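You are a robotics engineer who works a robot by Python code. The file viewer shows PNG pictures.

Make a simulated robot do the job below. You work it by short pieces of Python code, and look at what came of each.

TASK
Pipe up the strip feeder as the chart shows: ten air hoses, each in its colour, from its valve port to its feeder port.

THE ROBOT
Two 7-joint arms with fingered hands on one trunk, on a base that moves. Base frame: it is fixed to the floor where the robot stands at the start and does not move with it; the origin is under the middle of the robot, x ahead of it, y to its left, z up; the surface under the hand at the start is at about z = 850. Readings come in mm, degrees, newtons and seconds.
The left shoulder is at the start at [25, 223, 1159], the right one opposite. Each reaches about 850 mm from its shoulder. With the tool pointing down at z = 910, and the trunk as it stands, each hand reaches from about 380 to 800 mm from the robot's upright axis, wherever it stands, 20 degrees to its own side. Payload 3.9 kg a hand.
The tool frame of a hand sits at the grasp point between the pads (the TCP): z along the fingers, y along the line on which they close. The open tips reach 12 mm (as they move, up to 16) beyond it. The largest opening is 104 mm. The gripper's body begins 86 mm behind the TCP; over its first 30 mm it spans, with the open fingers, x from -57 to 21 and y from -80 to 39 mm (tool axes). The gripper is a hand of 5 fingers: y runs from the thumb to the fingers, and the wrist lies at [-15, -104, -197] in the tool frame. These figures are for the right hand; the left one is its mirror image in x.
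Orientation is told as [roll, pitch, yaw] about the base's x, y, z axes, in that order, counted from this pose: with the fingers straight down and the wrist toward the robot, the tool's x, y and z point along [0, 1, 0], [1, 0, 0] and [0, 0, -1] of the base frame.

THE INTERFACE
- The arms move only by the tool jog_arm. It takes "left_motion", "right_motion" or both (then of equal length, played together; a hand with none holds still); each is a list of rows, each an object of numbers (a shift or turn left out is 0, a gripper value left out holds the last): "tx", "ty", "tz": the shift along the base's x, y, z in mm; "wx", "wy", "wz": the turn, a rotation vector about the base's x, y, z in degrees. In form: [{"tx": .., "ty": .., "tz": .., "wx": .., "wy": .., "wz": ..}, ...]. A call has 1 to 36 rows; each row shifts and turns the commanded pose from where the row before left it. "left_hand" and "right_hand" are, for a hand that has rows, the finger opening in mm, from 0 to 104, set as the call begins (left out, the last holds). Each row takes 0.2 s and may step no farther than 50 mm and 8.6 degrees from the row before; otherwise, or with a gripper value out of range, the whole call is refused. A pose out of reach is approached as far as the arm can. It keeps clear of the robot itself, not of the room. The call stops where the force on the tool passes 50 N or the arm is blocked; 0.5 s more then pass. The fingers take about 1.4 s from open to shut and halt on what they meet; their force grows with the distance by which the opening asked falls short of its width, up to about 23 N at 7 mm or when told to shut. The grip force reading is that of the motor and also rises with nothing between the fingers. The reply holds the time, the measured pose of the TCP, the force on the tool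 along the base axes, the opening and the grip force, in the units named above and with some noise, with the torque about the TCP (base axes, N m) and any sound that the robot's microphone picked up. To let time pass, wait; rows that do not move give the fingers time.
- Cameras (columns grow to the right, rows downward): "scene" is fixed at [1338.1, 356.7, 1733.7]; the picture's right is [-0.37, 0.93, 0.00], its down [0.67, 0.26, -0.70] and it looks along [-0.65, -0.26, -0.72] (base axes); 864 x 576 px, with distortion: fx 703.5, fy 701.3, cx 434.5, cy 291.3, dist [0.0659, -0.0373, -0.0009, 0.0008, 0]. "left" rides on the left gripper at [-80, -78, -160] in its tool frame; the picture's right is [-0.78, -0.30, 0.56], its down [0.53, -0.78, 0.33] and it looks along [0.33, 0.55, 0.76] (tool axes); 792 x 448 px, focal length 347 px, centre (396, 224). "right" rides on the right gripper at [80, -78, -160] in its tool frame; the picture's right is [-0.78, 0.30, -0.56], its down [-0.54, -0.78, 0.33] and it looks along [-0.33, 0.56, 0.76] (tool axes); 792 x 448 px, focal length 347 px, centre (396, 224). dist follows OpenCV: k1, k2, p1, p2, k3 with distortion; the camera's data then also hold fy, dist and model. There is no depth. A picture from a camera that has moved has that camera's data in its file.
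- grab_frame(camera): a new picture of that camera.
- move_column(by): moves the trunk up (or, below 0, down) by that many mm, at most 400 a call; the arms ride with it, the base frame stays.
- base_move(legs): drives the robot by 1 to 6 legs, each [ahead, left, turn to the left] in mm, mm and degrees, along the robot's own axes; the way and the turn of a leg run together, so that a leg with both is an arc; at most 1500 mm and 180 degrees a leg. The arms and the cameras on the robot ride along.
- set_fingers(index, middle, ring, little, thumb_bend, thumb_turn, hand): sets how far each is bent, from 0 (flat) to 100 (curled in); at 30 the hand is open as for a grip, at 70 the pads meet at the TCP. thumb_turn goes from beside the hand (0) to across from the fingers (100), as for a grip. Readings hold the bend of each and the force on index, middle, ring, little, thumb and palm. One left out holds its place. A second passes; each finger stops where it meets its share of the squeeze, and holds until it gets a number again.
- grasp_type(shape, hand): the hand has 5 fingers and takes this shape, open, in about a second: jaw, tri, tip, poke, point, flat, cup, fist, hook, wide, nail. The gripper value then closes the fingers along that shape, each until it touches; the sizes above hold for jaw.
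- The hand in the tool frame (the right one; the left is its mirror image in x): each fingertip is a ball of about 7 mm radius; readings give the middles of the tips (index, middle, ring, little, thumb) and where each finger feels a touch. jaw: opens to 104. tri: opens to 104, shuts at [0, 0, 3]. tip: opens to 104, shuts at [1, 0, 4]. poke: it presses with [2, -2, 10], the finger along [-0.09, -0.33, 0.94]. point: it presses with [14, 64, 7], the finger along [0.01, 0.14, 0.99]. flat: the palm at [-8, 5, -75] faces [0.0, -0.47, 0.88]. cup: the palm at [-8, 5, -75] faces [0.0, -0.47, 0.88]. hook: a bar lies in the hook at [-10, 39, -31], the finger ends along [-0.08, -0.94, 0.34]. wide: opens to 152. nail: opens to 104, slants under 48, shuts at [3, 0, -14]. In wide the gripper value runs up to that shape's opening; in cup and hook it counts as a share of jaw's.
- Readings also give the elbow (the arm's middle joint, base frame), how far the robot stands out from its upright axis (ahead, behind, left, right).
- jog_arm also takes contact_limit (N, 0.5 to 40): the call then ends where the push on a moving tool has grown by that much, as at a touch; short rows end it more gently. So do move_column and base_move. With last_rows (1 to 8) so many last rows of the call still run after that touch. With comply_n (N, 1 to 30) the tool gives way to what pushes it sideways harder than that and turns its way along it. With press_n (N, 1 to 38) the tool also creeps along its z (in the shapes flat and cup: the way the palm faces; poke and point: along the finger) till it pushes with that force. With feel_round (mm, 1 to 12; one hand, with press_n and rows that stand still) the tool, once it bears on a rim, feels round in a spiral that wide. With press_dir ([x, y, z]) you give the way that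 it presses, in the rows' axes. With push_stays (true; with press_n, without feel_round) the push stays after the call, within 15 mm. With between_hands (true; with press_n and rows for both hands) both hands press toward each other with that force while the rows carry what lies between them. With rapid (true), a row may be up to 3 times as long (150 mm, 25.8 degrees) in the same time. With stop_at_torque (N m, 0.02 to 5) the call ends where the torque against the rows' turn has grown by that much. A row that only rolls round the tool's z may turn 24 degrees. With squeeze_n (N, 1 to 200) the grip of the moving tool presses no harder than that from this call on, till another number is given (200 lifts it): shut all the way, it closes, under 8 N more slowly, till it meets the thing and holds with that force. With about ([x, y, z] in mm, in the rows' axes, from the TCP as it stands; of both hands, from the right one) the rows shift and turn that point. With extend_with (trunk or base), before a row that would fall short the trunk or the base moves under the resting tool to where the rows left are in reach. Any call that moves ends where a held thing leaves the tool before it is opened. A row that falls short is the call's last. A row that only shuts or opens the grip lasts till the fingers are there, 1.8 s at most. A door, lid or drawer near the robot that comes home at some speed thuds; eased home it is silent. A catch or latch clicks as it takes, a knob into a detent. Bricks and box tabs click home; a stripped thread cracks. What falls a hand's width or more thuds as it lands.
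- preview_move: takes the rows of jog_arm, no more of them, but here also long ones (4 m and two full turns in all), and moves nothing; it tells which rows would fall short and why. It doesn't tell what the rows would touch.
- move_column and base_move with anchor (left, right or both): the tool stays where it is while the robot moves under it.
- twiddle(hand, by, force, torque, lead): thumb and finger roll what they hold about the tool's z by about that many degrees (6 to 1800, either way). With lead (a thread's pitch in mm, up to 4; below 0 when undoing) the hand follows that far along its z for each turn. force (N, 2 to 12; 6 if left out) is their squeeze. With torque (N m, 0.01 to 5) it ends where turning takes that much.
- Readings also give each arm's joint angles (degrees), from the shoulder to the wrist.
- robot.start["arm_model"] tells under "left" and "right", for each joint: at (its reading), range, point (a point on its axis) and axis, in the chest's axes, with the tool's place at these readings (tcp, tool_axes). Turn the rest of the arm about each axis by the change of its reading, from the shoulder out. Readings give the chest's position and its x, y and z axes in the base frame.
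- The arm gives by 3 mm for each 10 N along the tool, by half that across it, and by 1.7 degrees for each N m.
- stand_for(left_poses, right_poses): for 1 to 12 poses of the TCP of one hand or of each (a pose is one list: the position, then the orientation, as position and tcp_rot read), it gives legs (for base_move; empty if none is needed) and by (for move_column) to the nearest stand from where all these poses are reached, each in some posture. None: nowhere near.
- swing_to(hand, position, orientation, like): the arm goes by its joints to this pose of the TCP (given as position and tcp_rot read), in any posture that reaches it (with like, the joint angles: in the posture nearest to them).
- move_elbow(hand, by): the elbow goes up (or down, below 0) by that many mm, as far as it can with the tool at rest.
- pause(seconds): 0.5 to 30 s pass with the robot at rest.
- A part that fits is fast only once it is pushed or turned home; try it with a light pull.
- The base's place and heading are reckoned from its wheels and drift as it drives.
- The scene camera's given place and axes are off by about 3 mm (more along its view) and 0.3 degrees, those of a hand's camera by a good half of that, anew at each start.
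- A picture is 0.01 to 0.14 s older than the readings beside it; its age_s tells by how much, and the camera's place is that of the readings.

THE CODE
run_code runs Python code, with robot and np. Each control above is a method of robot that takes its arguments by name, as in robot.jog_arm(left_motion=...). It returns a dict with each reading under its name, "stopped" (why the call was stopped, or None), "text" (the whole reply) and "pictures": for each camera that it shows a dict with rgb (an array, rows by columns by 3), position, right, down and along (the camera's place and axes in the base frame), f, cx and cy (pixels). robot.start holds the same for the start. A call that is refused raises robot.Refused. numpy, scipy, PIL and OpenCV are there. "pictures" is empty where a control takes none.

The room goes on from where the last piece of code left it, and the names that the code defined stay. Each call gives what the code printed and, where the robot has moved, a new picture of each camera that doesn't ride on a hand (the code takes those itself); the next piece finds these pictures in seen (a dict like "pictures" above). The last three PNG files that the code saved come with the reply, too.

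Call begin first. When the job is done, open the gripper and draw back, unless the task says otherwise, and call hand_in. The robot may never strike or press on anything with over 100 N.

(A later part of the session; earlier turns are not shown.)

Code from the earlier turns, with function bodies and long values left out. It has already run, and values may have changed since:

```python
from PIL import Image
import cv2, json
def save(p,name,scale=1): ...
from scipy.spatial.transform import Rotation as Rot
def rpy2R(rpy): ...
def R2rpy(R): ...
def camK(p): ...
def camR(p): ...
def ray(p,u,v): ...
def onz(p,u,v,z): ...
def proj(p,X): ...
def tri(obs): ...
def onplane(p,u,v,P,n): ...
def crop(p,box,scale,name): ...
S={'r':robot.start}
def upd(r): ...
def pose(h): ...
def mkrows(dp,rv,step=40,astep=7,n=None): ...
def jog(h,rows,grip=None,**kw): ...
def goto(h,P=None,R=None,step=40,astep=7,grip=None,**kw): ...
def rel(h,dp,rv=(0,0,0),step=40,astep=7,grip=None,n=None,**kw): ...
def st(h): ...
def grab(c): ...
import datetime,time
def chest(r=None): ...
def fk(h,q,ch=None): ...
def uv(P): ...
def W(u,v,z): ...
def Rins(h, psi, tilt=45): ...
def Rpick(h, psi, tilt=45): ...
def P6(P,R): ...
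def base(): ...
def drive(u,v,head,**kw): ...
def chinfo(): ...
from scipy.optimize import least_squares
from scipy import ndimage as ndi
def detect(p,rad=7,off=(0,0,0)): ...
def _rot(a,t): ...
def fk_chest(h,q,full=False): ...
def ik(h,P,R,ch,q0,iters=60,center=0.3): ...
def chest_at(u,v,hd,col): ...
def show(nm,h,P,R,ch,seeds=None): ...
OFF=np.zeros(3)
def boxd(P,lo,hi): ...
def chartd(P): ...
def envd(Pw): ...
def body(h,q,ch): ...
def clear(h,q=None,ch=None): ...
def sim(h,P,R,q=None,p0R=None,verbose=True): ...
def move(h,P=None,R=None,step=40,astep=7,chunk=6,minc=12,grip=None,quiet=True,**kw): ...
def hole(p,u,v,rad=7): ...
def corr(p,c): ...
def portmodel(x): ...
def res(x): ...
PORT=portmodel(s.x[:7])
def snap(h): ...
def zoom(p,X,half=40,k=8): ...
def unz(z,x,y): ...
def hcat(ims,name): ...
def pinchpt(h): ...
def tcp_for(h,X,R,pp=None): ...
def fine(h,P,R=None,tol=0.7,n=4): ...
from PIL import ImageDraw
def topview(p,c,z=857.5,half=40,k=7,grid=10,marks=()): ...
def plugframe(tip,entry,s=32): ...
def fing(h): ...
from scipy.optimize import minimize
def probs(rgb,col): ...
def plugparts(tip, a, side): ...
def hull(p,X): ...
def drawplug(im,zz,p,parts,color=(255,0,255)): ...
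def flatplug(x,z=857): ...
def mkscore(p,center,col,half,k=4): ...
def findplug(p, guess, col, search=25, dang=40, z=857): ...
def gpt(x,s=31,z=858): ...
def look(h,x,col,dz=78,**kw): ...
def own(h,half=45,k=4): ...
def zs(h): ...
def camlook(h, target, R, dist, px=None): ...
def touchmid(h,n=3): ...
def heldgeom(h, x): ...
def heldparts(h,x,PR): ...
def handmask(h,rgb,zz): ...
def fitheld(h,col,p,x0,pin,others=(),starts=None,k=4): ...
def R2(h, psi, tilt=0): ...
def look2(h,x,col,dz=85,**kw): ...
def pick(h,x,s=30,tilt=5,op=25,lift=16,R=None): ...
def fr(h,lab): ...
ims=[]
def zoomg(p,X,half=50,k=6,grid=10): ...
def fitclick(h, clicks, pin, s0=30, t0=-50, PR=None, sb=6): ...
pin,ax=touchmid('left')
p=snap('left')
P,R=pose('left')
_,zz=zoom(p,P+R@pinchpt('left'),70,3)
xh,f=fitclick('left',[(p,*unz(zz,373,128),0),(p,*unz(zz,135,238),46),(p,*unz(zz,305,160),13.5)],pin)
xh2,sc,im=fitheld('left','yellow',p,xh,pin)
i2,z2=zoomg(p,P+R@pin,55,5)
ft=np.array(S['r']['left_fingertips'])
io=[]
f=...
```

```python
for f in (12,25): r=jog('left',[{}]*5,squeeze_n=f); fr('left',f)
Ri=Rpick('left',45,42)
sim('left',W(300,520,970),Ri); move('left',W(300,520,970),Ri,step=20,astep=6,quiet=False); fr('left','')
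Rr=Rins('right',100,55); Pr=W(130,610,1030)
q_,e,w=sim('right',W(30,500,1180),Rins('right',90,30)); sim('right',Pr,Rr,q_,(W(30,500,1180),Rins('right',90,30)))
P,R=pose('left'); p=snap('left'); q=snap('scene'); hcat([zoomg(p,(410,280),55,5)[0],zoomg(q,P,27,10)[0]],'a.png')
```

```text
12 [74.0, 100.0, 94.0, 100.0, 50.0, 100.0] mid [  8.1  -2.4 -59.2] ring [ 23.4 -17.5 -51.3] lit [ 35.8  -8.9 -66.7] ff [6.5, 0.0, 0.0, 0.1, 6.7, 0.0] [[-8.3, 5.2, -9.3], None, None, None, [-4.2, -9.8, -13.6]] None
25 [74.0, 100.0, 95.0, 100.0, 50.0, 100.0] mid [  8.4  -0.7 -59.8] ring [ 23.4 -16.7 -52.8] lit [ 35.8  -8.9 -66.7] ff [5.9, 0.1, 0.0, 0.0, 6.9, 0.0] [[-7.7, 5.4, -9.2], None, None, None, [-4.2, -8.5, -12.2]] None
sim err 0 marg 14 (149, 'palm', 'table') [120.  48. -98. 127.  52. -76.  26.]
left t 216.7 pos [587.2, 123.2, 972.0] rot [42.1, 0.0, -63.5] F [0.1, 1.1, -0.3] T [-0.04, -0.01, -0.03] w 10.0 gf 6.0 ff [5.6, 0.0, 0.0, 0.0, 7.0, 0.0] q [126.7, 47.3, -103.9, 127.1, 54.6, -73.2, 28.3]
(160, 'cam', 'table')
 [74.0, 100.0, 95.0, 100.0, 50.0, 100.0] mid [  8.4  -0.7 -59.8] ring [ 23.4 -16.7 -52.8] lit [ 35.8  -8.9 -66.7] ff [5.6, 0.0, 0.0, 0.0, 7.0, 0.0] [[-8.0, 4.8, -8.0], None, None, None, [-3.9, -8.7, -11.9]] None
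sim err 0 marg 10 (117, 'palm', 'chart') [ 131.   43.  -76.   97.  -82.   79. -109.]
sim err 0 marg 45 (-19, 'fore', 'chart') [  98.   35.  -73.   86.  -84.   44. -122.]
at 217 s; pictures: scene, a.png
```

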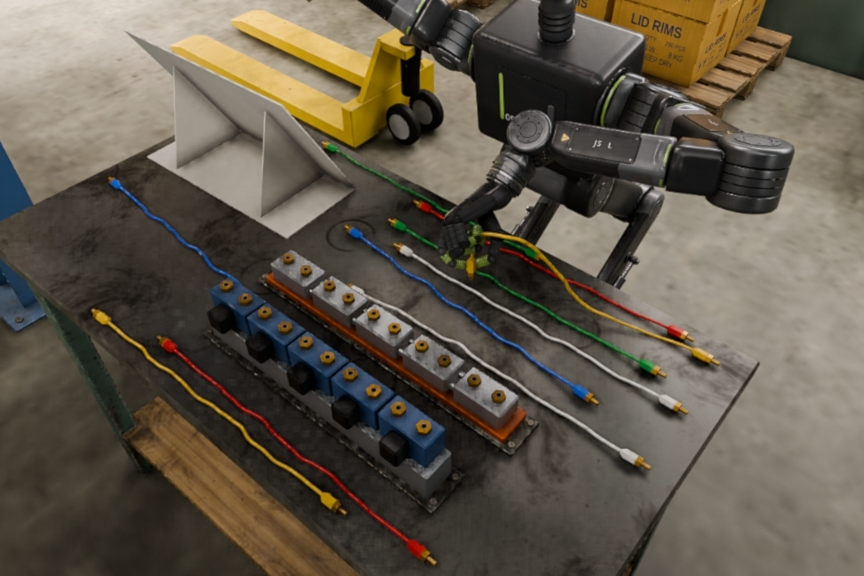

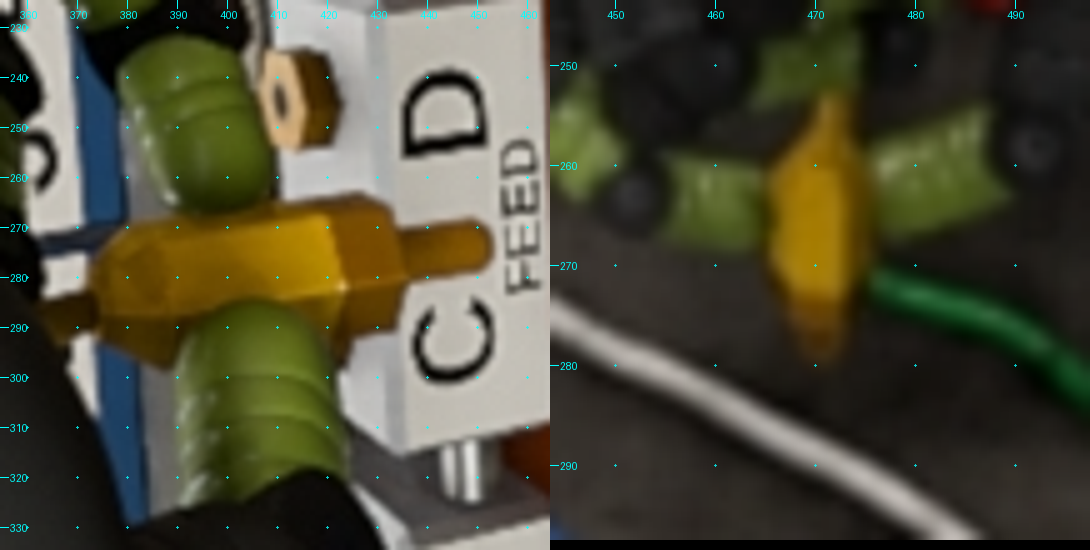

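```python
for f in (12,22): r=jog('left',[{}]*5,grip=0,squeeze_n=f); fr('left',f)
REG=np.zeros(4) # du, dv, dz, dyaw of the table in the present base frame
CEN=np.array([230,700,0.])
def T2B(X,reg=None):
    reg=REG if reg is None else reg
    return W(*CEN)+Rot.from_euler('z',reg[3],degrees=True).apply(W(*(np.array(X)-CEN)))+W(*reg[:3])
def portW(n,reg=None): return T2B(PORT[n],reg)
USED=set()
def detect(p,reg=None,names=None,maxd=450):
    out={}
    for n in (names or PORT):
        if n in USED: continue
        Xw=portW(n,reg); dep=(Xw-p['position'])@p['along']
        if dep<60 or dep>maxd: continue
        u,v=proj(p,Xw)[0]; rad=int(np.clip(p['f']*8/dep,6,18))
        if 8<u<p['rgb'].shape[1]-8 and 8<v<p['rgb'].shape[0]-8:
            h=hole(p,u,v,rad)
            if h is not None: out[n]=h
    return out
def register(p,store=True,verbose=True,sig=(5,5,1,.4)):
    global REG,OFF
    reg=REG.copy()
    for it in range(2):
        d=detect(p,reg); ns=list(d)
        if len(ns)<2: print('register: only',ns); return None
        o=least_squares(lambda x:np.r_[(proj(p,[portW(n,x) for n in ns])-np.array([d[n] for n in ns])).ravel(),0.5*(x-np.r_[REG[:2],0,REG[3]])/np.array(sig)],reg,loss='soft_l1',f_scale=0.5); reg=o.x
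    if verbose: print('reg',np.round(reg,2),ns,'med res %.2f'%np.median(np.abs(o.fun)))
    if store: REG=reg; OFF=np.r_[reg[:2],0]
    return reg
def scene():
    p=snap('scene'); Rz=Rot.from_euler('z',REG[3],degrees=True)
    p['position']=T2B(uv(p['position']))
    for k in ('right','down','along'): p[k]=Rz.apply(p[k])
    return p
def modeledges(tip,a,side,cam):
    # visible edges of the plug: points, tangents, weights
    b=np.cross(a,side); E=[]
    cs=[np.cos(t)*side+np.sin(t)*b for t in np.arange(6)*np.pi/3]; ns=[np.cos(t)*side+np.sin(t)*b for t in (np.arange(6)+.5)*np.pi/3]
    R_=8.0; C=lambda i,s,r=R_: tip-a*s+cs[i%6]*r
    vis=[(cam-(tip-a*25+ns[i]*7))@ns[i]>0 for i in range(6)]
    nt=[ns[i]*6-a*3.6 for i in range(6)]; vt=[(cam-(tip-a*43+ns[i]*5))@nt[i]>0 for i in range(6)]
    def seg(A,B,n,w):
        for t in (np.arange(n)+.5)/n: E.append((A+(B-A)*t,B-A,w))
    for i in range(6):
        if vis[i]!=vis[i-1]: seg(C(i,13.5),C(i,21),5,1.); seg(C(i,21),C(i,40),8,1.)
        elif vis[i]: seg(C(i,13.5),C(i,21),4,.6); seg(C(i,21),C(i,40),6,.4)
        if vis[i]: seg(C(i,21),C(i+1,21),6,1.); seg(C(i,13.5),C(i+1,13.5),5,.8)
        if vt[i]!=vt[i-1]: seg(C(i,40),C(i,46,4),4,.7)
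    w=cam-tip; w/=np.linalg.norm(w); l=np.cross(a,w); l/=np.linalg.norm(l); m=np.cross(l,a)
    hid=13.5-max(0,-(w@a))/max(w@m,1e-3)*7
    for sg in (1,-1): seg(tip-a*2+l*sg*2.9,tip-a*max(hid,4)+l*sg*2.9,8,1.3)
    n_=np.cross(w,l); n_*=np.sign(n_@a)
    for t in np.radians([-60,-30,0,30,60]): E.append((tip-a*2.2+(n_*np.cos(t)*2.4+l*np.sin(t)*2.9),l*np.cos(t)-n_*np.sin(t),1.5))
    return np.array([e[0] for e in E]),np.array([e[1]/np.linalg.norm(e[1]) for e in E]),np.array([e[2] for e in E])
def pj(p,X):
    Xc=(X-p['position'])@camR(p); return Xc[:,:2]/Xc[:,2:]*p['f']+[p['cx'],p['cy']]
def edgefit(h,p,x0,pin,starts=None,sp=(1.5,3,1.5),ss=3,sb=10):
    P,R=p['tool']; x0_,y0_=300,170; rgb=p['rgb'][y0_:y0_+220,x0_:x0_+220]; lab=cv2.cvtColor((rgb/255.).astype(np.float32)**0.8,cv2.COLOR_RGB2LAB)
    hm=handmask(h,np.array(Image.fromarray(rgb).resize((440,440))),(x0_,y0_,2))[::2,::2]; care=cv2.GaussianBlur((~ndi.binary_dilation(hm,iterations=2)).astype(np.float32),(0,0),1)
    def grads(sig):
        b=cv2.GaussianBlur(lab,(0,0),sig); return np.dstack([cv2.Sobel(b,cv2.CV_32F,1,0)/8*sig,cv2.Sobel(b,cv2.CV_32F,0,1)/8*sig,care])
    def cost(x,Gm):
        tip,a,side=heldgeom(h,x); X,T,w=modeledges(P+R@tip,R@a,R@side,p['position']); U=pj(p,X); D=pj(p,X+T)-U; D/=np.linalg.norm(D,axis=1)[:,None]+1e-9; U=U-[x0_,y0_]
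        u=np.clip(U[:,0],0,218); v=np.clip(U[:,1],0,218); i=u.astype(int); j=v.astype(int); fu=(u-i)[:,None]; fv=(v-j)[:,None]
        g=Gm[j,i]*(1-fu)*(1-fv)+Gm[j,i+1]*fu*(1-fv)+Gm[j+1,i]*(1-fu)*fv+Gm[j+1,i+1]*fu*fv
        gn=np.linalg.norm(-g[:,:3]*D[:,1:]+g[:,3:6]*D[:,:1],axis=1); gt=np.linalg.norm(g[:,:3]*D[:,:1]+g[:,3:6]*D[:,1:],axis=1)
        f=np.sqrt(gn)*(gn/(gn+gt+0.3)); c=g[:,6]
        return -(w*(c*f+(1-c)*1.0)).sum()/w.sum()*100+0.5*(np.sum(((x[:3]-pin)/sp)**2)+((x[3]-x0[3])/ss)**2+(x[5]/sb)**2)
    G2,G1=grads(2.0),grads(0.9); res=[]
    for s0 in (starts or [x0]):
        x=np.array(s0,float)
        for Gm,sc in ((G2,1),(G1,.6),(G1,.4)):
            o=minimize(cost,x,args=(Gm,),method='Nelder-Mead',options=dict(initial_simplex=x+np.r_[np.zeros((1,7)),np.diag([1,1,1,1.5,6,4,15])*sc],maxfev=330,xatol=.05,fatol=.05,adaptive=True)); x=o.x
        res.append((o.fun,x))
    res.sort(key=lambda r:r[0]); return res
def drawedges(im,zz,p,h,x,PR=None):
    P,R=PR or p['tool']; tip,a,side=heldgeom(h,x); X,T,w=modeledges(P+R@tip,R@a,R@side,p['position']); d=ImageDraw.Draw(im)
    for u in (proj(p,X)-np.array(zz[:2])+.5)*zz[2]: d.ellipse([u[0]-1,u[1]-1,u[0]+1,u[1]+1],fill=(255,0,255))
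    return im
pin,ax=touchmid('left'); print(pin,ax); p=snap('left'); register(p); q=scene()
t0=time.time(); rs=edgefit('left',p,[0,0,0,29],pin+[0,2,0],starts=[np.r_[pin+[0,2,0],29,t,0,ro] for t in (-50,-35) for ro in (10,30,50)]); print(time.time()-t0)
for f,x_ in rs: print(round(f,1),x_)
xh=rs[0][1]
hcat([drawedges(*zoomg(p,(410,280),55,5),p,'left',xh),drawedges(*zoomg(q,pose('left')[0],27,10),q,'left',xh,p['tool'])],'a.png')
```

```text
12 [74.0, 100.0, 97.0, 100.0, 50.0, 100.0] mid [  9.2  -1.6 -57.7] ring [ 24.  -11.1 -57.5] lit [ 36.   -6.  -69.2] ff [7.9, 0.1, 0.0, 0.1, 9.7, 0.1] [[-3.5, 6.3, -8.8], None, None, None, [-0.2, -9.4, -10.7]] None
22 [75.0, 100.0, 97.0, 100.0, 50.0, 100.0] mid [  9.3  -2.1 -58.8] ring [ 24.  -11.1 -57.5] lit [ 37.   -4.7 -70.7] ff [12.4, 0.1, 0.1, 0.1, 15.1, 0.0] [[-6.6, 4.9, -8.1], None, None, None, [-0.5, -8.2, -11.3]] None
[-2.1 -1.6 -9. ] [-4.4 14.1  3. ]
reg [-1.8 -1.  -1.7 -0.1] ['D', 'E', 'F', 'G', 'H'] med res 0.10
9.965026617050171
-156.9 [ -2.6  -2.3 -10.1  26.5   2.6   2.   22.3]
-110.6 [ -0.1  -2.5  -7.7  29.8 -60.5  -5.9  51.4]
-102.4 [  0.2  -2.4  -8.5  24.9 -39.3   0.9  52.5]
-100.7 [ -0.   -2.6  -8.   27.8 -36.    4.9  46.8]
-100.0 [ -2.5   0.   -9.1  31.1 -66.6   6.5 100.6]
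-99.9 [ -2.1   0.1  -9.   31.4 -66.7   6.4  41.2]
at 222 s; pictures: scene, a.png
```

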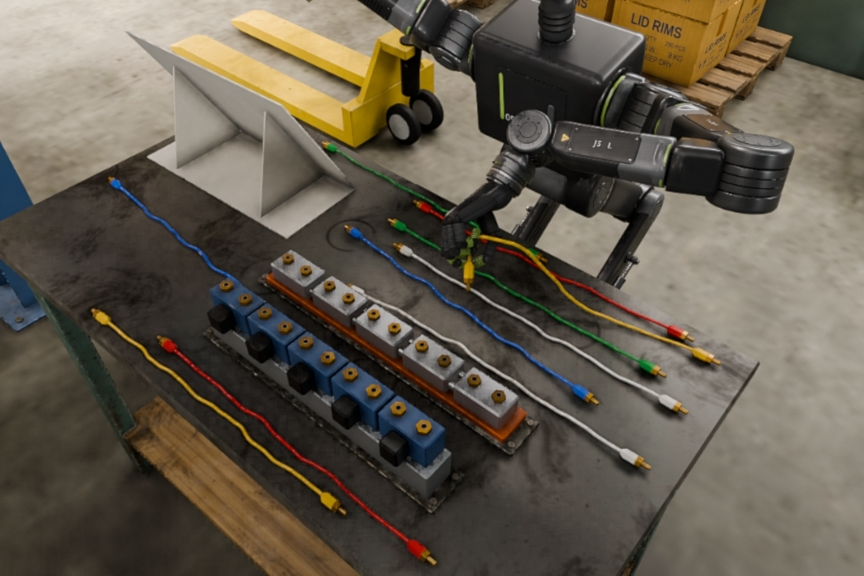

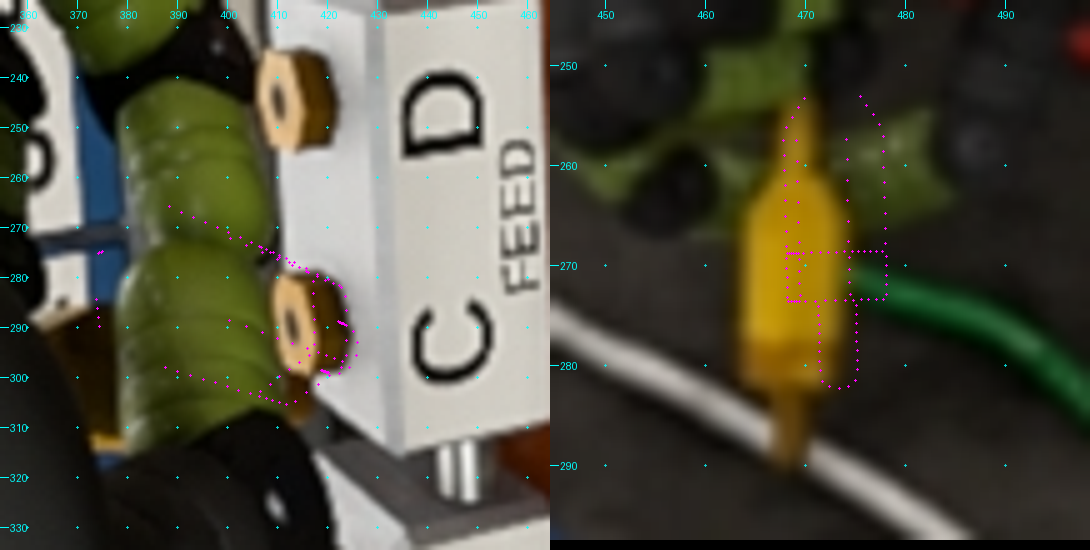

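```python
def fi(h,lab=''):
    r=S['r']; ft=np.array(r[h+'_fingertips']); print(lab,r[h+'_bend'],'idx',ft[0],'mid',ft[1],'th',ft[4],'ff',r[h+'_finger forces'],r.get(h+'_touch'),r['stopped'])
jog('left',[{}],squeeze_n=200); fi('left')
for i in range(2): upd(robot.set_fingers(index=45,thumb_bend=45,hand='left')); fi('left')
p=snap('left'); q=scene()
hcat([zoomg(p,(400,290),55,5)[0],zoomg(q,pose('left')[0],27,10)[0]],'a.png')
```

```text
STOPPED: stopped in row 1 (left hand): the held thing left the tool; the commanded pose is now the measured one
 [76.0, 100.0, 99.0, 100.0, 54.0, 100.0] idx [ -4.6   3.4 -13.3] mid [  8.2  -3.1 -58.2] th [ -1.4  -4.8 -13.4] ff [0.0, 0.0, 0.1, 0.1, 0.0, 0.0] None stopped in row 1 (left hand): the held thing left the tool; the commanded pose is now the measured one
 [56.0, 100.0, 100.0, 100.0, 46.0, 100.0] idx [-6.4 27.6  0.1] mid [  8.2  -3.1 -58.2] th [ 14.5 -38.8   1.1] ff [0.0, 0.0, 0.1, 0.0, 0.0, 0.1] None None
 [45.0, 100.0, 100.0, 100.0, 46.0, 100.0] idx [-5.6 40.5  3.1] mid [  8.2  -3.1 -58.2] th [ 14.  -37.8   1.1] ff [0.1, 0.1, 0.0, 0.0, 0.1, 0.1] None None
at 227 s; pictures: scene, a.png
```

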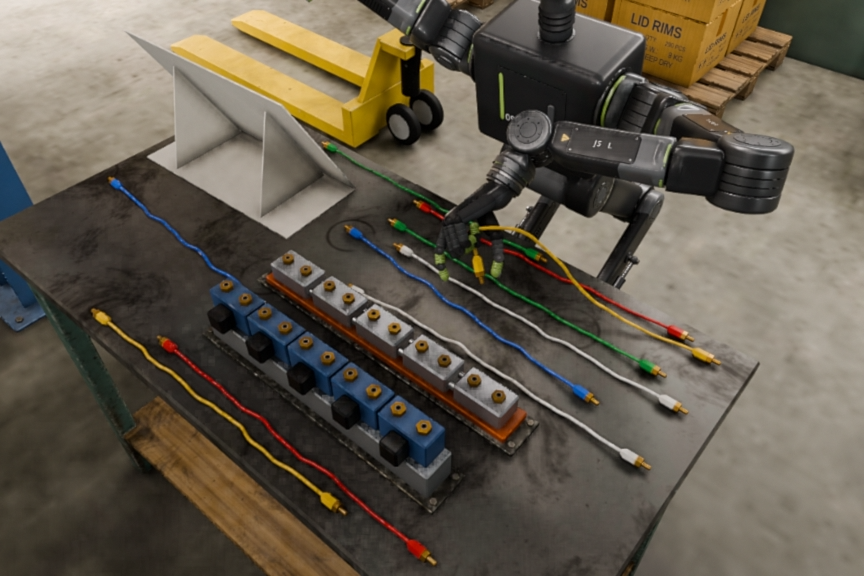

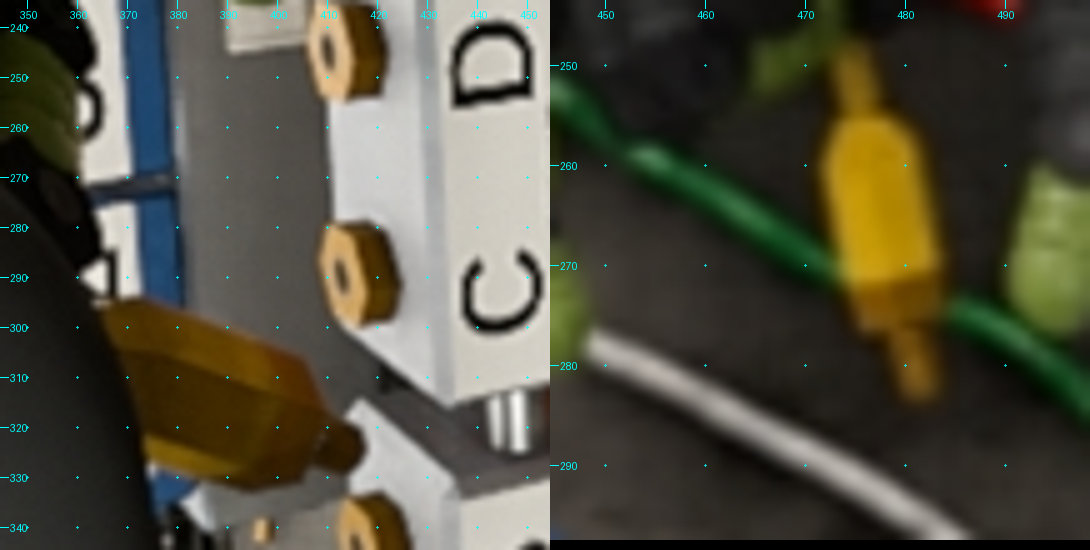

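```python
P,R=pose('left'); T=lambda X:R.T@(X-P)
X,e=tri([(p,416,325),(q,481.5,283)]); print('tip',T(X),e)
X2,e=tri([(p,398,318),(q,479.6,273.5)]); print('collar front',T(X2),e)
o=least_squares(lambda x:np.r_[proj(p,P+R@x[:3])[0]-[416,325],proj(q,P+R@x[:3])[0]-[481.5,283],proj(q,P+R@x[3:])[0]-[475.5,255.5],(proj(p,P+R@x[3:])[0]-[362,305])/3,np.linalg.norm(x[:3]-x[3:])-46],np.r_[T(X),T(X)-[0,0,46]]); print(o.x,o.fun)
ft=np.array(S['r']['left_fingertips']); print(proj(q,[P+R@ft[0],P+R@ft[4]]))
for tt in (95,90,85): upd(robot.set_fingers(thumb_turn=tt,hand='left')); fi('left',tt)
```

```text
tip [ 10.2 -13.4  17.7] [0.9361006512541229, 0.9361006512541945]
collar front [ 11.7 -10.8   2.7] [0.6367012487670435, 0.6367012487670144]
[ 10.7 -13.8  18.9  13.   -6.4 -25.9] [-0.1 -0.3  1.   0.9  0.8 -0.3 -0.5 -0.9 -0.5]
[[445.9 275.3]
 [497.7 271.5]]
95 [45.0, 100.0, 100.0, 100.0, 43.0, 97.0] idx [-5.6 40.5  3.1] mid [  8.2  -3.1 -58.2] th [ -6.8 -41.9   2.3] ff [0.0, 0.1, 0.0, 0.0, 0.0, 0.1] None None
90 [45.0, 100.0, 100.0, 100.0, 45.0, 94.0] idx [-5.6 40.5  3.1] mid [  8.2  -3.1 -58.2] th [-14.2 -41.9   1.6] ff [0.0, 0.0, 0.0, 0.0, 0.0, 0.0] None None
85 [45.0, 100.0, 100.0, 100.0, 44.0, 89.0] idx [-5.6 40.5  3.1] mid [  8.2  -3.1 -58.2] th [-20.8 -41.7   2. ] ff [0.0, 0.0, 0.1, 0.1, 0.0, 0.0] None None
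at 230 s; pictures: scene
```

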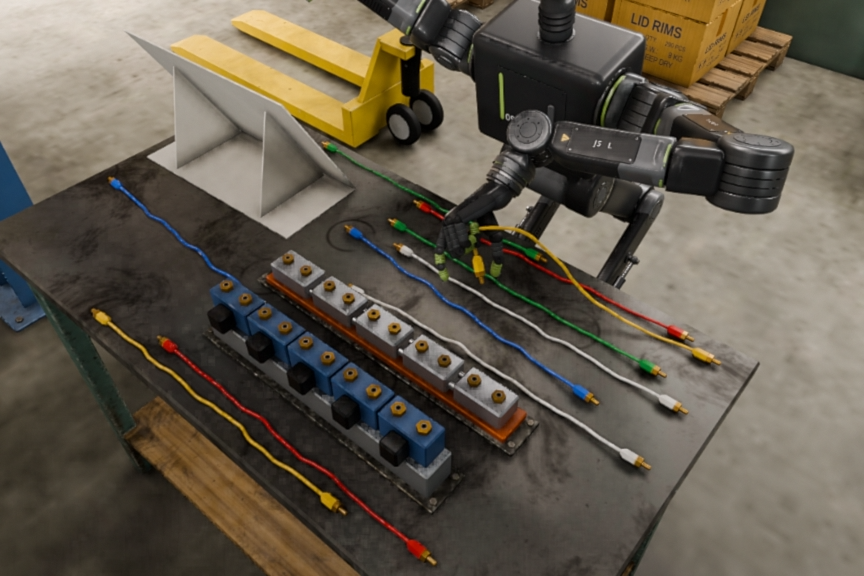

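```python
move('left',W(135,375,905),Rpick('left',90,-10),step=20,astep=6)
for i in range(2): upd(robot.set_fingers(ring=45,little=45,hand='left'))
fr('left','')
rel('left',(0,0,60),step=20); upd(robot.grasp_type(shape='nail',hand='left')); jog('left',[{}]*2,grip=26)
x,sc,im0=look2('left',(105,372,-88),'yellow',search=35); print(x,sc)
hcat([im0,Image.fromarray(S['lastp']['rgb'])],'a.png')
```

```text
[45.0, 100.0, 66.0, 77.0, 44.0, 89.0] mid [  8.9  -1.5 -58.7] ring [ 27.9  21.7 -13. ] lit [ 36.9   4.  -30.9] ff [0.1, 0.1, 0.0, 0.1, 0.1, 0.0] None None
sim err 0 marg 13 (156, 'palm', 'table') [125.  25. -93. 130.  77. -92. 106.]
[138.5 345.6 -79.9] 125.12872091872325
at 242 s; pictures: scene, a.png
```

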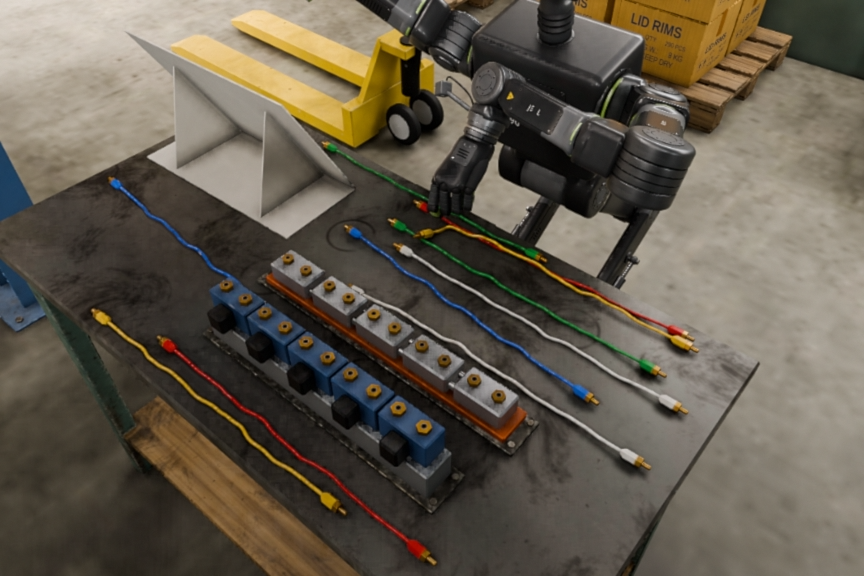

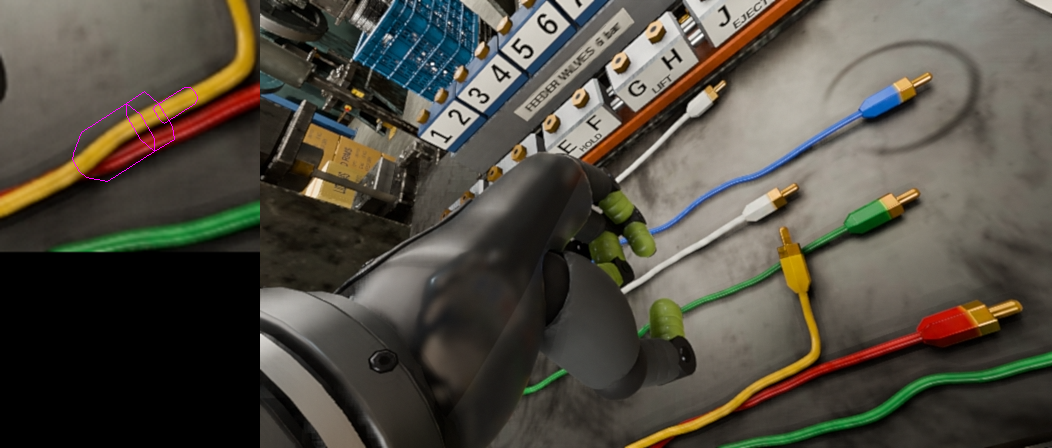

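```python
x,sc,im0=findplug(S['lastp'],(97,418,-20),'yellow',z=859); print(x,sc)
hcat([im0,topview(S['lastp'],(105,390),858,45,5)],'a.png')
G=gpt(x,33); Rp=Rpick('left',x[2],35)
q_,e,w=sim('left',G+[0,0,90],Rpick('left',x[2],0)); sim('left',G,Rp,q_,(G+[0,0,90],Rpick('left',x[2],0)))
```

```text
[100.3 430.  -11.2] 838.3068178019254
sim err 0 marg 14 (144, 'elbow', 'table') [100.  28. -73. 106. 109. -72. -22.]
sim err 0 marg 11 (62, 'palm', 'table') [ 89.  37. -83. 133.  55. -55. -10.]
at 242 s; pictures: a.png
```

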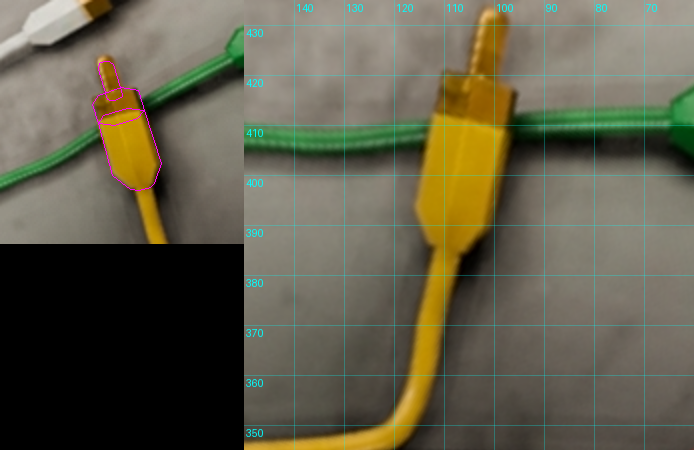

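```python
move('left',G+[0,0,90],Rpick('left',x[2],0)); move('left',G+[0,0,50],Rp)
p=snap('left'); p0=S['lastp']
x2,sc,im0=findplug(p,x,'yellow',search=10,dang=12,z=860); print(x2,sc)
x1,sc,_=findplug(p0,x,'yellow',search=10,dang=12,z=860); print(x1,sc)
ok=pick('left',x1,s=33,R=Rp,op=26); print(ok)
hcat([im0,own('left',60,4)],'a.png')
```

```text
[ 90.6 421.6 -24.1] 406.4716939181487
[100.1 429.6 -11.3] 834.1517469555727
     tips [ 85.5 392.8 859.9] [126.7 401.1 860.7] touch []
     tips [ 96.8 394.9 858.3] [120.  399.3 859.6] touch [array([100.6, 395.7, 855.1]), array([113.4, 398.1, 858.9])]
  idx [ -3.3  10.4 -12.8] mid [  8.8  -1.8 -59. ] thumb [ -1.9 -12.5 -14.8] touch [[-3.3, 6.0, -13.1], None, None, None, [-2.8, -7.9, -14.8]] ff [10.3, 0.0, 0.1, 0.0, 10.4, 0.0] w 7.2 F [0.0, 0.0, 0.4] pos [103.7 408.3 862.8]
True
at 259 s; pictures: scene, a.png
```

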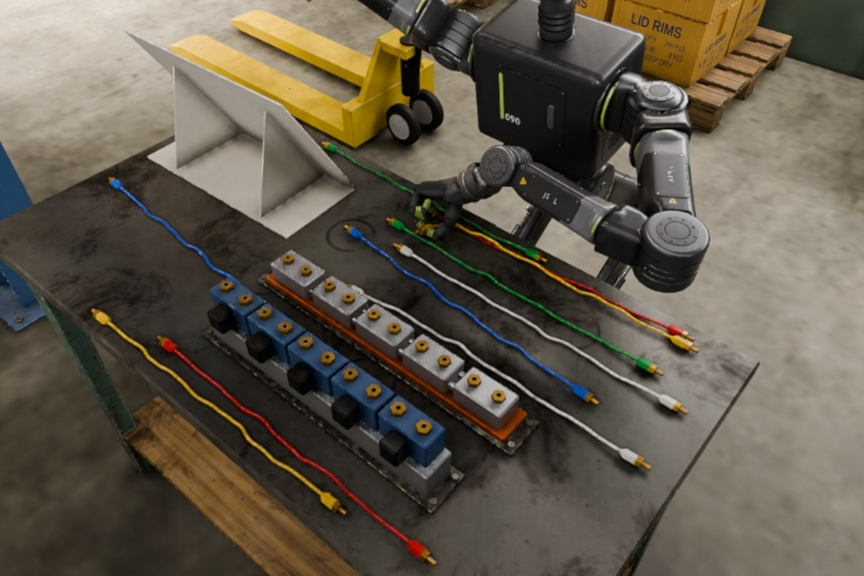

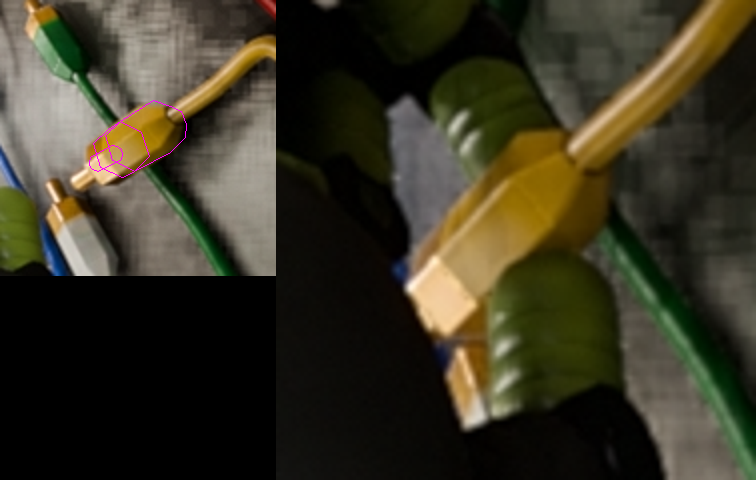

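```python
r=rel('left',(0,0,10),step=5)
r=jog('left',[{}]*6,grip=0,squeeze_n=200); fi('left','200'); print(r['left_gripper_force'],r['left_gripper_width'])
r=upd(robot.pause(seconds=2)); fi('left','wait')
for i in range(2):
    r=upd(robot.set_fingers(little=100,hand='left')); fi('left','sf')
r=upd(robot.pause(seconds=2)); fi('left','wait')
own('left',60,4).save('a.png')
```

```text
200 [74.0, 100.0, 100.0, 100.0, 50.0, 100.0] idx [ -3.3  10.4 -12.8] mid [  8.8  -1.8 -59. ] th [ -1.9 -12.5 -14.8] ff [10.3, 0.0, 0.0, 0.1, 10.4, 0.0] [[-3.4, 6.1, -12.7], None, None, None, [-3.2, -7.8, -15.9]] None
10.7 7.2
wait [74.0, 100.0, 100.0, 100.0, 50.0, 100.0] idx [ -3.3  10.4 -12.8] mid [  8.8  -1.8 -59. ] th [ -1.9 -12.5 -14.8] ff [10.3, 0.0, 0.0, 0.0, 10.4, 0.0] [[-2.5, 6.1, -12.7], None, None, None, [-3.1, -8.5, -15.2]] None
sf [74.0, 100.0, 100.0, 100.0, 50.0, 100.0] idx [ -4.   10.1 -13.2] mid [  8.8  -1.8 -59. ] th [ -2.7 -13.3 -15.8] ff [10.2, 0.0, 0.0, 0.0, 10.3, 0.0] [[-3.7, 5.9, -13.6], None, None, None, [-3.3, -7.3, -14.7]] None
sf [74.0, 100.0, 100.0, 100.0, 50.0, 100.0] idx [ -4.   10.1 -13.2] mid [  8.8  -1.8 -59. ] th [ -2.7 -13.3 -15.8] ff [10.4, 0.0, 0.1, 0.0, 10.3, 0.1] [[-3.8, 5.8, -12.9], None, None, None, [-2.2, -7.8, -15.4]] None
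wait [74.0, 100.0, 100.0, 100.0, 50.0, 100.0] idx [ -4.   10.1 -13.2] mid [  8.8  -1.8 -59. ] th [ -2.7 -13.3 -15.8] ff [10.3, 0.0, 0.1, 0.0, 10.3, 0.1] [[-4.1, 5.5, -13.1], None, None, None, [-2.2, -7.6, -15.0]] None
at 267 s; pictures: scene, a.png
```

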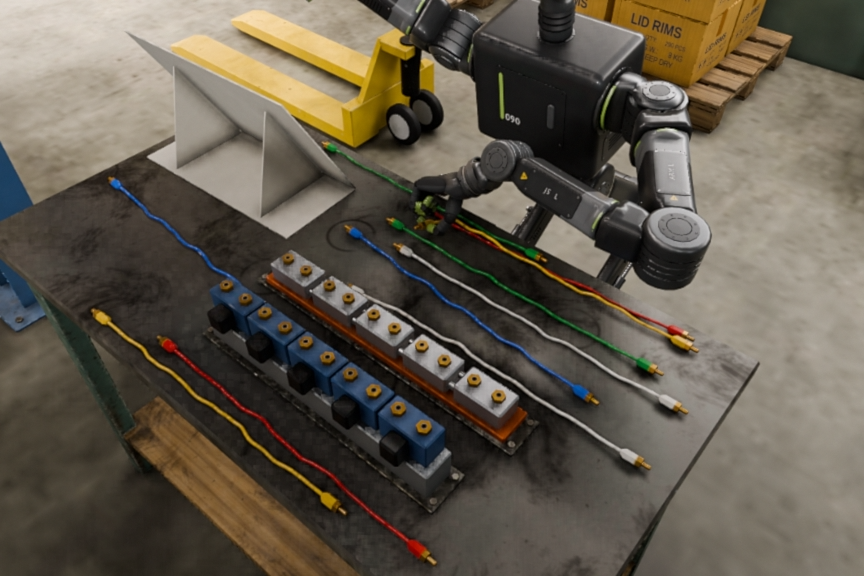

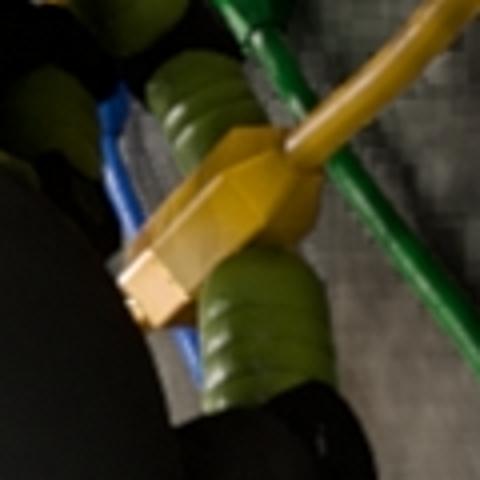

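```python
for f in (4,12,30):
    r=jog('left',[{}]*6,grip=0,squeeze_n=f); fi('left',f); print(r['left_gripper_force'],r['left_gripper_width'])
for g in (9,0):
    r=jog('left',[{}]*6,grip=g,squeeze_n=200); fi('left',g); print(r['left_gripper_force'],r['left_gripper_width'])
own('left',60,4).save('a.png')
```

```text
4 [74.0, 97.0, 98.0, 99.0, 50.0, 100.0] idx [ -2.6  10.9 -12.8] mid [  7.6  -3.7 -53.3] th [ -2.  -13.7 -14.7] ff [4.4, 0.0, 0.1, 0.0, 4.5, 0.0] [[-3.0, 6.0, -13.4], None, None, None, [-1.5, -7.5, -15.0]] None
3.4 8.1
12 [74.0, 99.0, 100.0, 100.0, 50.0, 100.0] idx [ -2.7  10.2 -12.1] mid [  8.5  -2.2 -57.9] th [ -2.  -13.7 -14.7] ff [5.9, 0.0, 0.1, 0.0, 5.9, 0.0] [[-3.0, 5.6, -12.2], None, None, None, [-1.6, -8.2, -14.2]] None
5.5 7.8
30 [74.0, 100.0, 100.0, 100.0, 50.0, 100.0] idx [ -4.1  10.6 -12.8] mid [  8.2  -3.  -58.2] th [ -2.7 -13.  -16.2] ff [10.0, 0.0, 0.0, 0.0, 10.1, 0.1] [[-3.6, 5.8, -13.1], None, None, None, [-2.1, -7.5, -15.2]] None
9.9 7.3
9 [74.0, 100.0, 100.0, 100.0, 50.0, 100.0] idx [ -4.2  12.5 -13.5] mid [  8.2  -3.  -58.2] th [ -1.7 -14.  -16.7] ff [2.1, 0.0, 0.0, 0.1, 2.2, 0.1] [[-3.3, 5.7, -12.8], None, None, None, [-2.4, -7.5, -15.0]] None
0.1 10.0
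0 [74.0, 100.0, 100.0, 100.0, 50.0, 100.0] idx [ -2.5  10.2 -14. ] mid [  8.2  -3.  -58.2] th [ -2.6 -12.9 -15.4] ff [10.0, 0.0, 0.1, 0.0, 10.2, 0.0] [[-3.2, 5.8, -13.9], None, None, None, [-1.9, -7.5, -15.7]] None
9.9 8.3
at 274 s; pictures: scene, a.png
```

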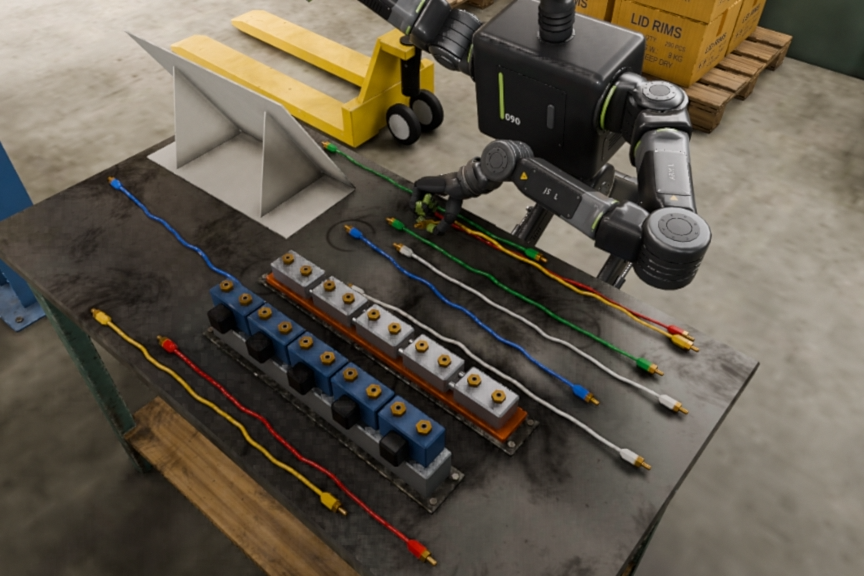

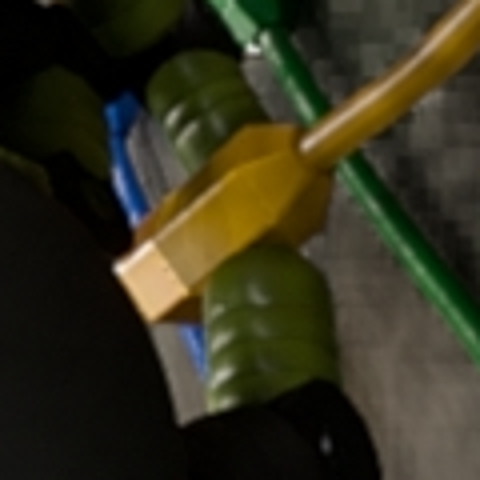

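```python
Rq=Rpick('left',-50,22); Pq=tcp_for('left',W(130,378,872),Rq); sim('left',Pq,Rq)
move('left',Pq,Rq,step=15,astep=6)
def putdown(h,op=26,up=60):
    r=rel(h,(0,0,-30),step=3,contact_limit=1.5); jog(h,[{}]*3,grip=op,squeeze_n=200); rel(h,(0,0,up),step=20)
putdown('left')
move('left',W(150,400,950),Rpick('left',20,0)); move('left',W(150,400,945),Rpick('left',100,0))
p=snap('left'); x,sc,im0=findplug(p,(105,398,-50),'yellow'); print(x,sc)
hcat([im0,topview(p,(125,385),857,50,5)],'a.png')
```

```text
sim err 0 marg 17 (71, 'palm', 'table') [ 91.  35. -80. 113. 112. -64. -76.]
STOPPED: stopped in row 6 (left hand): the force on the tool changed by as much as was asked; the commanded pose now lies on the row's line, as far along as the tool got
[108.6 401.2 -45.1] 824.3517192115386
at 288 s; pictures: scene, a.png
```

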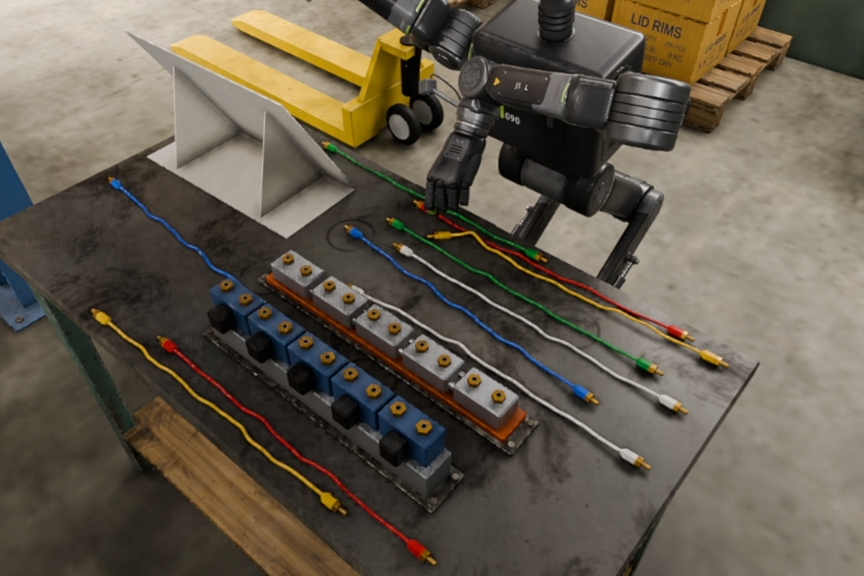

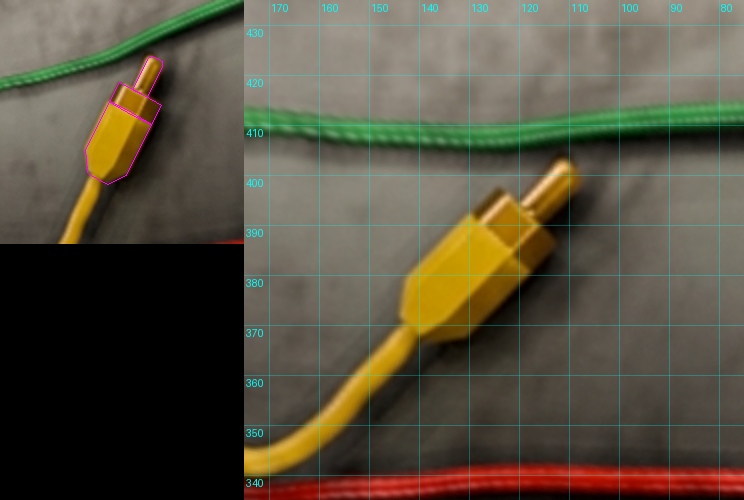

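```python
def pick(h,x,s=30,tilt=5,op=25,lift=16,R=None,z=858,log=False):
    G=gpt(x,s,z); Rp=R2(h,x[2],tilt) if R is None else R
    if S['r'][h+'_shape']!='nail': upd(robot.grasp_type(shape='nail',hand=h))
    jog(h,[{}]*2,grip=op,squeeze_n=200)
    move(h,tcp_for(h,G+[0,0,30],Rp),Rp); fine(h,tcp_for(h,G+[0,0,18],Rp),Rp); fine(h,tcp_for(h,G+[0,0,4],Rp),Rp)
    L=lambda n:(print(n,S['r'][h+'_gripper_width'],S['r'][h+'_gripper_force'],S['r'][h+'_finger forces'],S['r'].get(h+'_touch')) if log else None)
    r=jog(h,[{}]*4,press_n=3,press_dir=[0,0,-1]); L('down')
    r=jog(h,[{}]*5,grip=0,press_n=3,press_dir=[0,0,-1],squeeze_n=5); L('shut')
    r=rel(h,(0,0,8),step=4); L('lift')
    if r['stopped']: return False
    r=jog(h,[{}]*4,grip=0,squeeze_n=12); L('12'); r=jog(h,[{}]*4,grip=0,squeeze_n=30); L('30')
    r=rel(h,(0,0,lift-8),step=8); fing(h)
    return r['stopped'] is None and r[h+'_finger forces'][4]>3 and r[h+'_gripper_width']>4
q_,e,w=sim('left',gpt(x)+[0,0,20],R2('left',x[2],5))
if e<5:
    ok=pick('left',x,log=True); print(ok); own('left',60,4).save('a.png')
```

```text
sim err 0 marg 19 (92, 'palm', 'table') [ 130.   -1. -110.  112.   98.  -96.  148.]
down 25.3 0.1 [0.8, 0.0, 0.0, 0.0, 0.0, 0.0] [[-6.7, 16.4, -6.3], None, None, None, None]
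shut 11.0 5.1 [3.6, 0.1, 0.0, 0.0, 3.8, 0.0] [[-2.3, 6.5, -15.4], None, None, None, [-2.8, -8.0, -13.6]]
lift 11.0 4.7 [4.1, 0.1, 0.0, 0.1, 4.1, 0.0] [[-3.9, 6.0, -14.6], None, None, None, [-3.1, -8.3, -14.2]]
12 8.2 12.4 [10.4, 0.0, 0.1, 0.0, 10.1, 0.1] [[-2.5, 5.6, -14.4], None, None, None, [-3.0, -8.0, -14.0]]
30 7.7 22.9 [20.5, 0.0, 0.0, 0.0, 20.4, 0.1] [[-3.2, 6.4, -13.4], None, None, None, [-2.9, -8.1, -15.3]]
  idx [ -4.9   9.5 -13.6] mid [  8.6  -1.3 -59. ] thumb [ -2.9 -12.1 -16.1] touch [[-3.4, 6.3, -13.2], None, None, None, [-2.6, -7.8, -16.4]] ff [20.5, 0.1, 0.0, 0.0, 20.4, 0.0] w 7.7 F [0.5, 0.1, -0.3] pos [131.7 378.4 859.3]
True
at 301 s; pictures: scene, a.png
```

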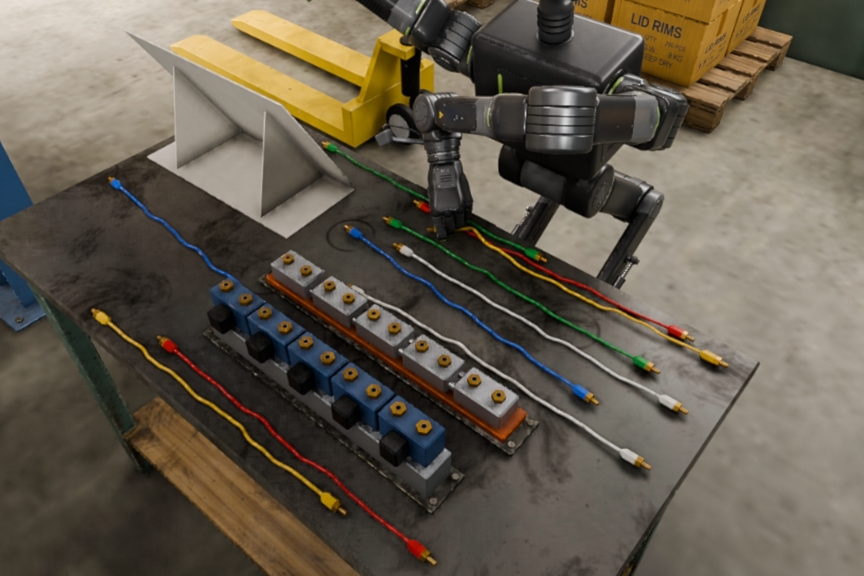

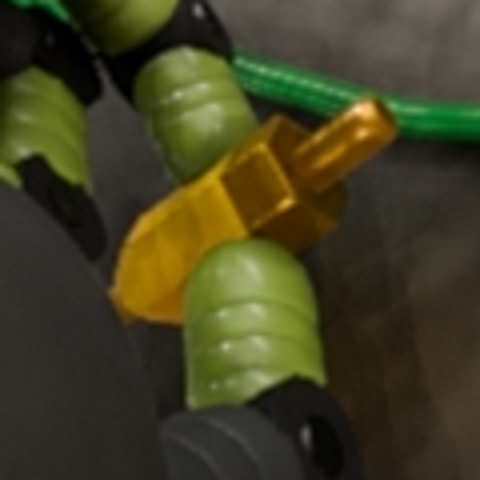

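```python
move('left',W(160,400,915),R2('left',-75,0),step=15,astep=6); fing('left')
r=jog('left',[{}]*4,grip=0,squeeze_n=7); fi('left','7')
io=[own('left',60,3)]; ims=[]
for i in range(5):
    r=upd(robot.set_fingers(ring=45,little=45,hand='left'))
    if r['left_fingertips'][2][1]>20: break
fr('left','open')
for m in (62,62,72,78,83,86,86):
    r=upd(robot.set_fingers(ring=m,little=m+2,hand='left')); fr('left',m)
    if m>75: io.append(own('left',60,3))
hcat(io,'a.png'); hcat(ims[-5:],'b.png')
```

```text
idx [ -2.3   9.8 -14.3] mid [  8.6  -1.3 -59. ] thumb [ -2.2 -12.3 -14.1] touch [[-1.5, 6.4, -12.2], None, None, None, [-2.6, -7.7, -13.8]] ff [21.4, 0.0, 0.1, 0.1, 21.4, 0.0] w 7.9 F [-0.4, -0.3, 0.6] pos [158.4 400.8 915.2]
7 [75.0, 100.0, 100.0, 100.0, 50.0, 100.0] idx [ -2.3   9.8 -14.3] mid [  8.6  -1.3 -59. ] th [ -3.9 -13.9 -14.3] ff [8.2, 0.0, 0.0, 0.0, 8.2, 0.0] [[-3.3, 4.4, -13.5], None, None, None, [-4.0, -8.3, -12.6]] None
open [75.0, 100.0, 79.0, 82.0, 50.0, 100.0] mid [  8.6  -1.3 -59. ] ring [ 27.3   4.6 -30.8] lit [ 39.2   0.7 -40.8] ff [7.4, 0.1, 0.1, 0.0, 7.4, 0.0] [[-3.0, 4.6, -14.6], None, None, None, [-4.3, -8.2, -14.8]] None
62 [75.0, 100.0, 80.0, 82.0, 50.0, 100.0] mid [  8.6  -1.3 -59. ] ring [ 27.4   2.2 -29.3] lit [ 38.7  -2.6 -39.9] ff [7.4, 0.1, 0.1, 0.1, 7.4, 0.1] [[-2.7, 5.9, -14.0], None, None, None, [-3.8, -8.7, -14.6]] None
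62 [75.0, 100.0, 79.0, 81.0, 50.0, 100.0] mid [  8.6  -1.3 -59. ] ring [ 27.6   2.3 -25.3] lit [ 38.2  -1.7 -37.6] ff [7.4, 0.1, 0.0, 0.0, 7.4, 0.0] [[-3.1, 4.1, -14.8], None, None, None, [-4.2, -9.3, -13.9]] None
72 [75.0, 100.0, 80.0, 82.0, 50.0, 100.0] mid [  8.6  -1.3 -59. ] ring [ 27.   -2.3 -25.2] lit [ 36.2  -4.6 -36.4] ff [7.4, 0.0, 0.0, 0.0, 7.5, 0.1] [[-2.3, 5.5, -13.9], None, None, None, [-3.9, -9.7, -14.3]] None
78 [75.0, 100.0, 81.0, 83.0, 50.0, 100.0] mid [  8.6  -1.3 -59. ] ring [ 26.1  -6.8 -24.9] lit [ 33.5  -6.1 -35.8] ff [7.4, 0.0, 0.1, 0.1, 7.4, 0.1] [[-2.1, 5.1, -14.2], None, None, None, [-4.5, -8.0, -13.7]] None
83 [75.0, 100.0, 81.0, 83.0, 50.0, 100.0] mid [  8.6  -1.3 -59. ] ring [ 26.3 -11.3 -24.8] lit [ 32.7  -8.9 -36.3] ff [7.4, 0.0, 0.1, 0.0, 7.5, 0.1] [[-3.5, 4.9, -13.8], None, None, None, [-3.1, -8.9, -13.9]] None
86 [75.0, 100.0, 84.0, 87.0, 50.0, 100.0] mid [  8.6  -1.3 -59. ] ring [ 24.5 -15.4 -31.1] lit [ 30.9 -13.  -43.5] ff [7.4, 0.0, 0.0, 0.1, 7.5, 0.0] [[-2.4, 4.8, -13.7], None, None, None, [-4.3, -8.3, -13.8]] None
86 [75.0, 100.0, 86.0, 88.0, 50.0, 100.0] mid [  8.6  -1.3 -59. ] ring [ 23.  -15.1 -33.4] lit [ 30.9 -13.9 -44.7] ff [7.4, 0.0, 0.0, 0.1, 7.5, 0.1] [[-3.1, 5.2, -13.7], None, None, None, [-3.7, -8.8, -14.2]] None
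at 316 s; pictures: scene, a.png, b.png
```

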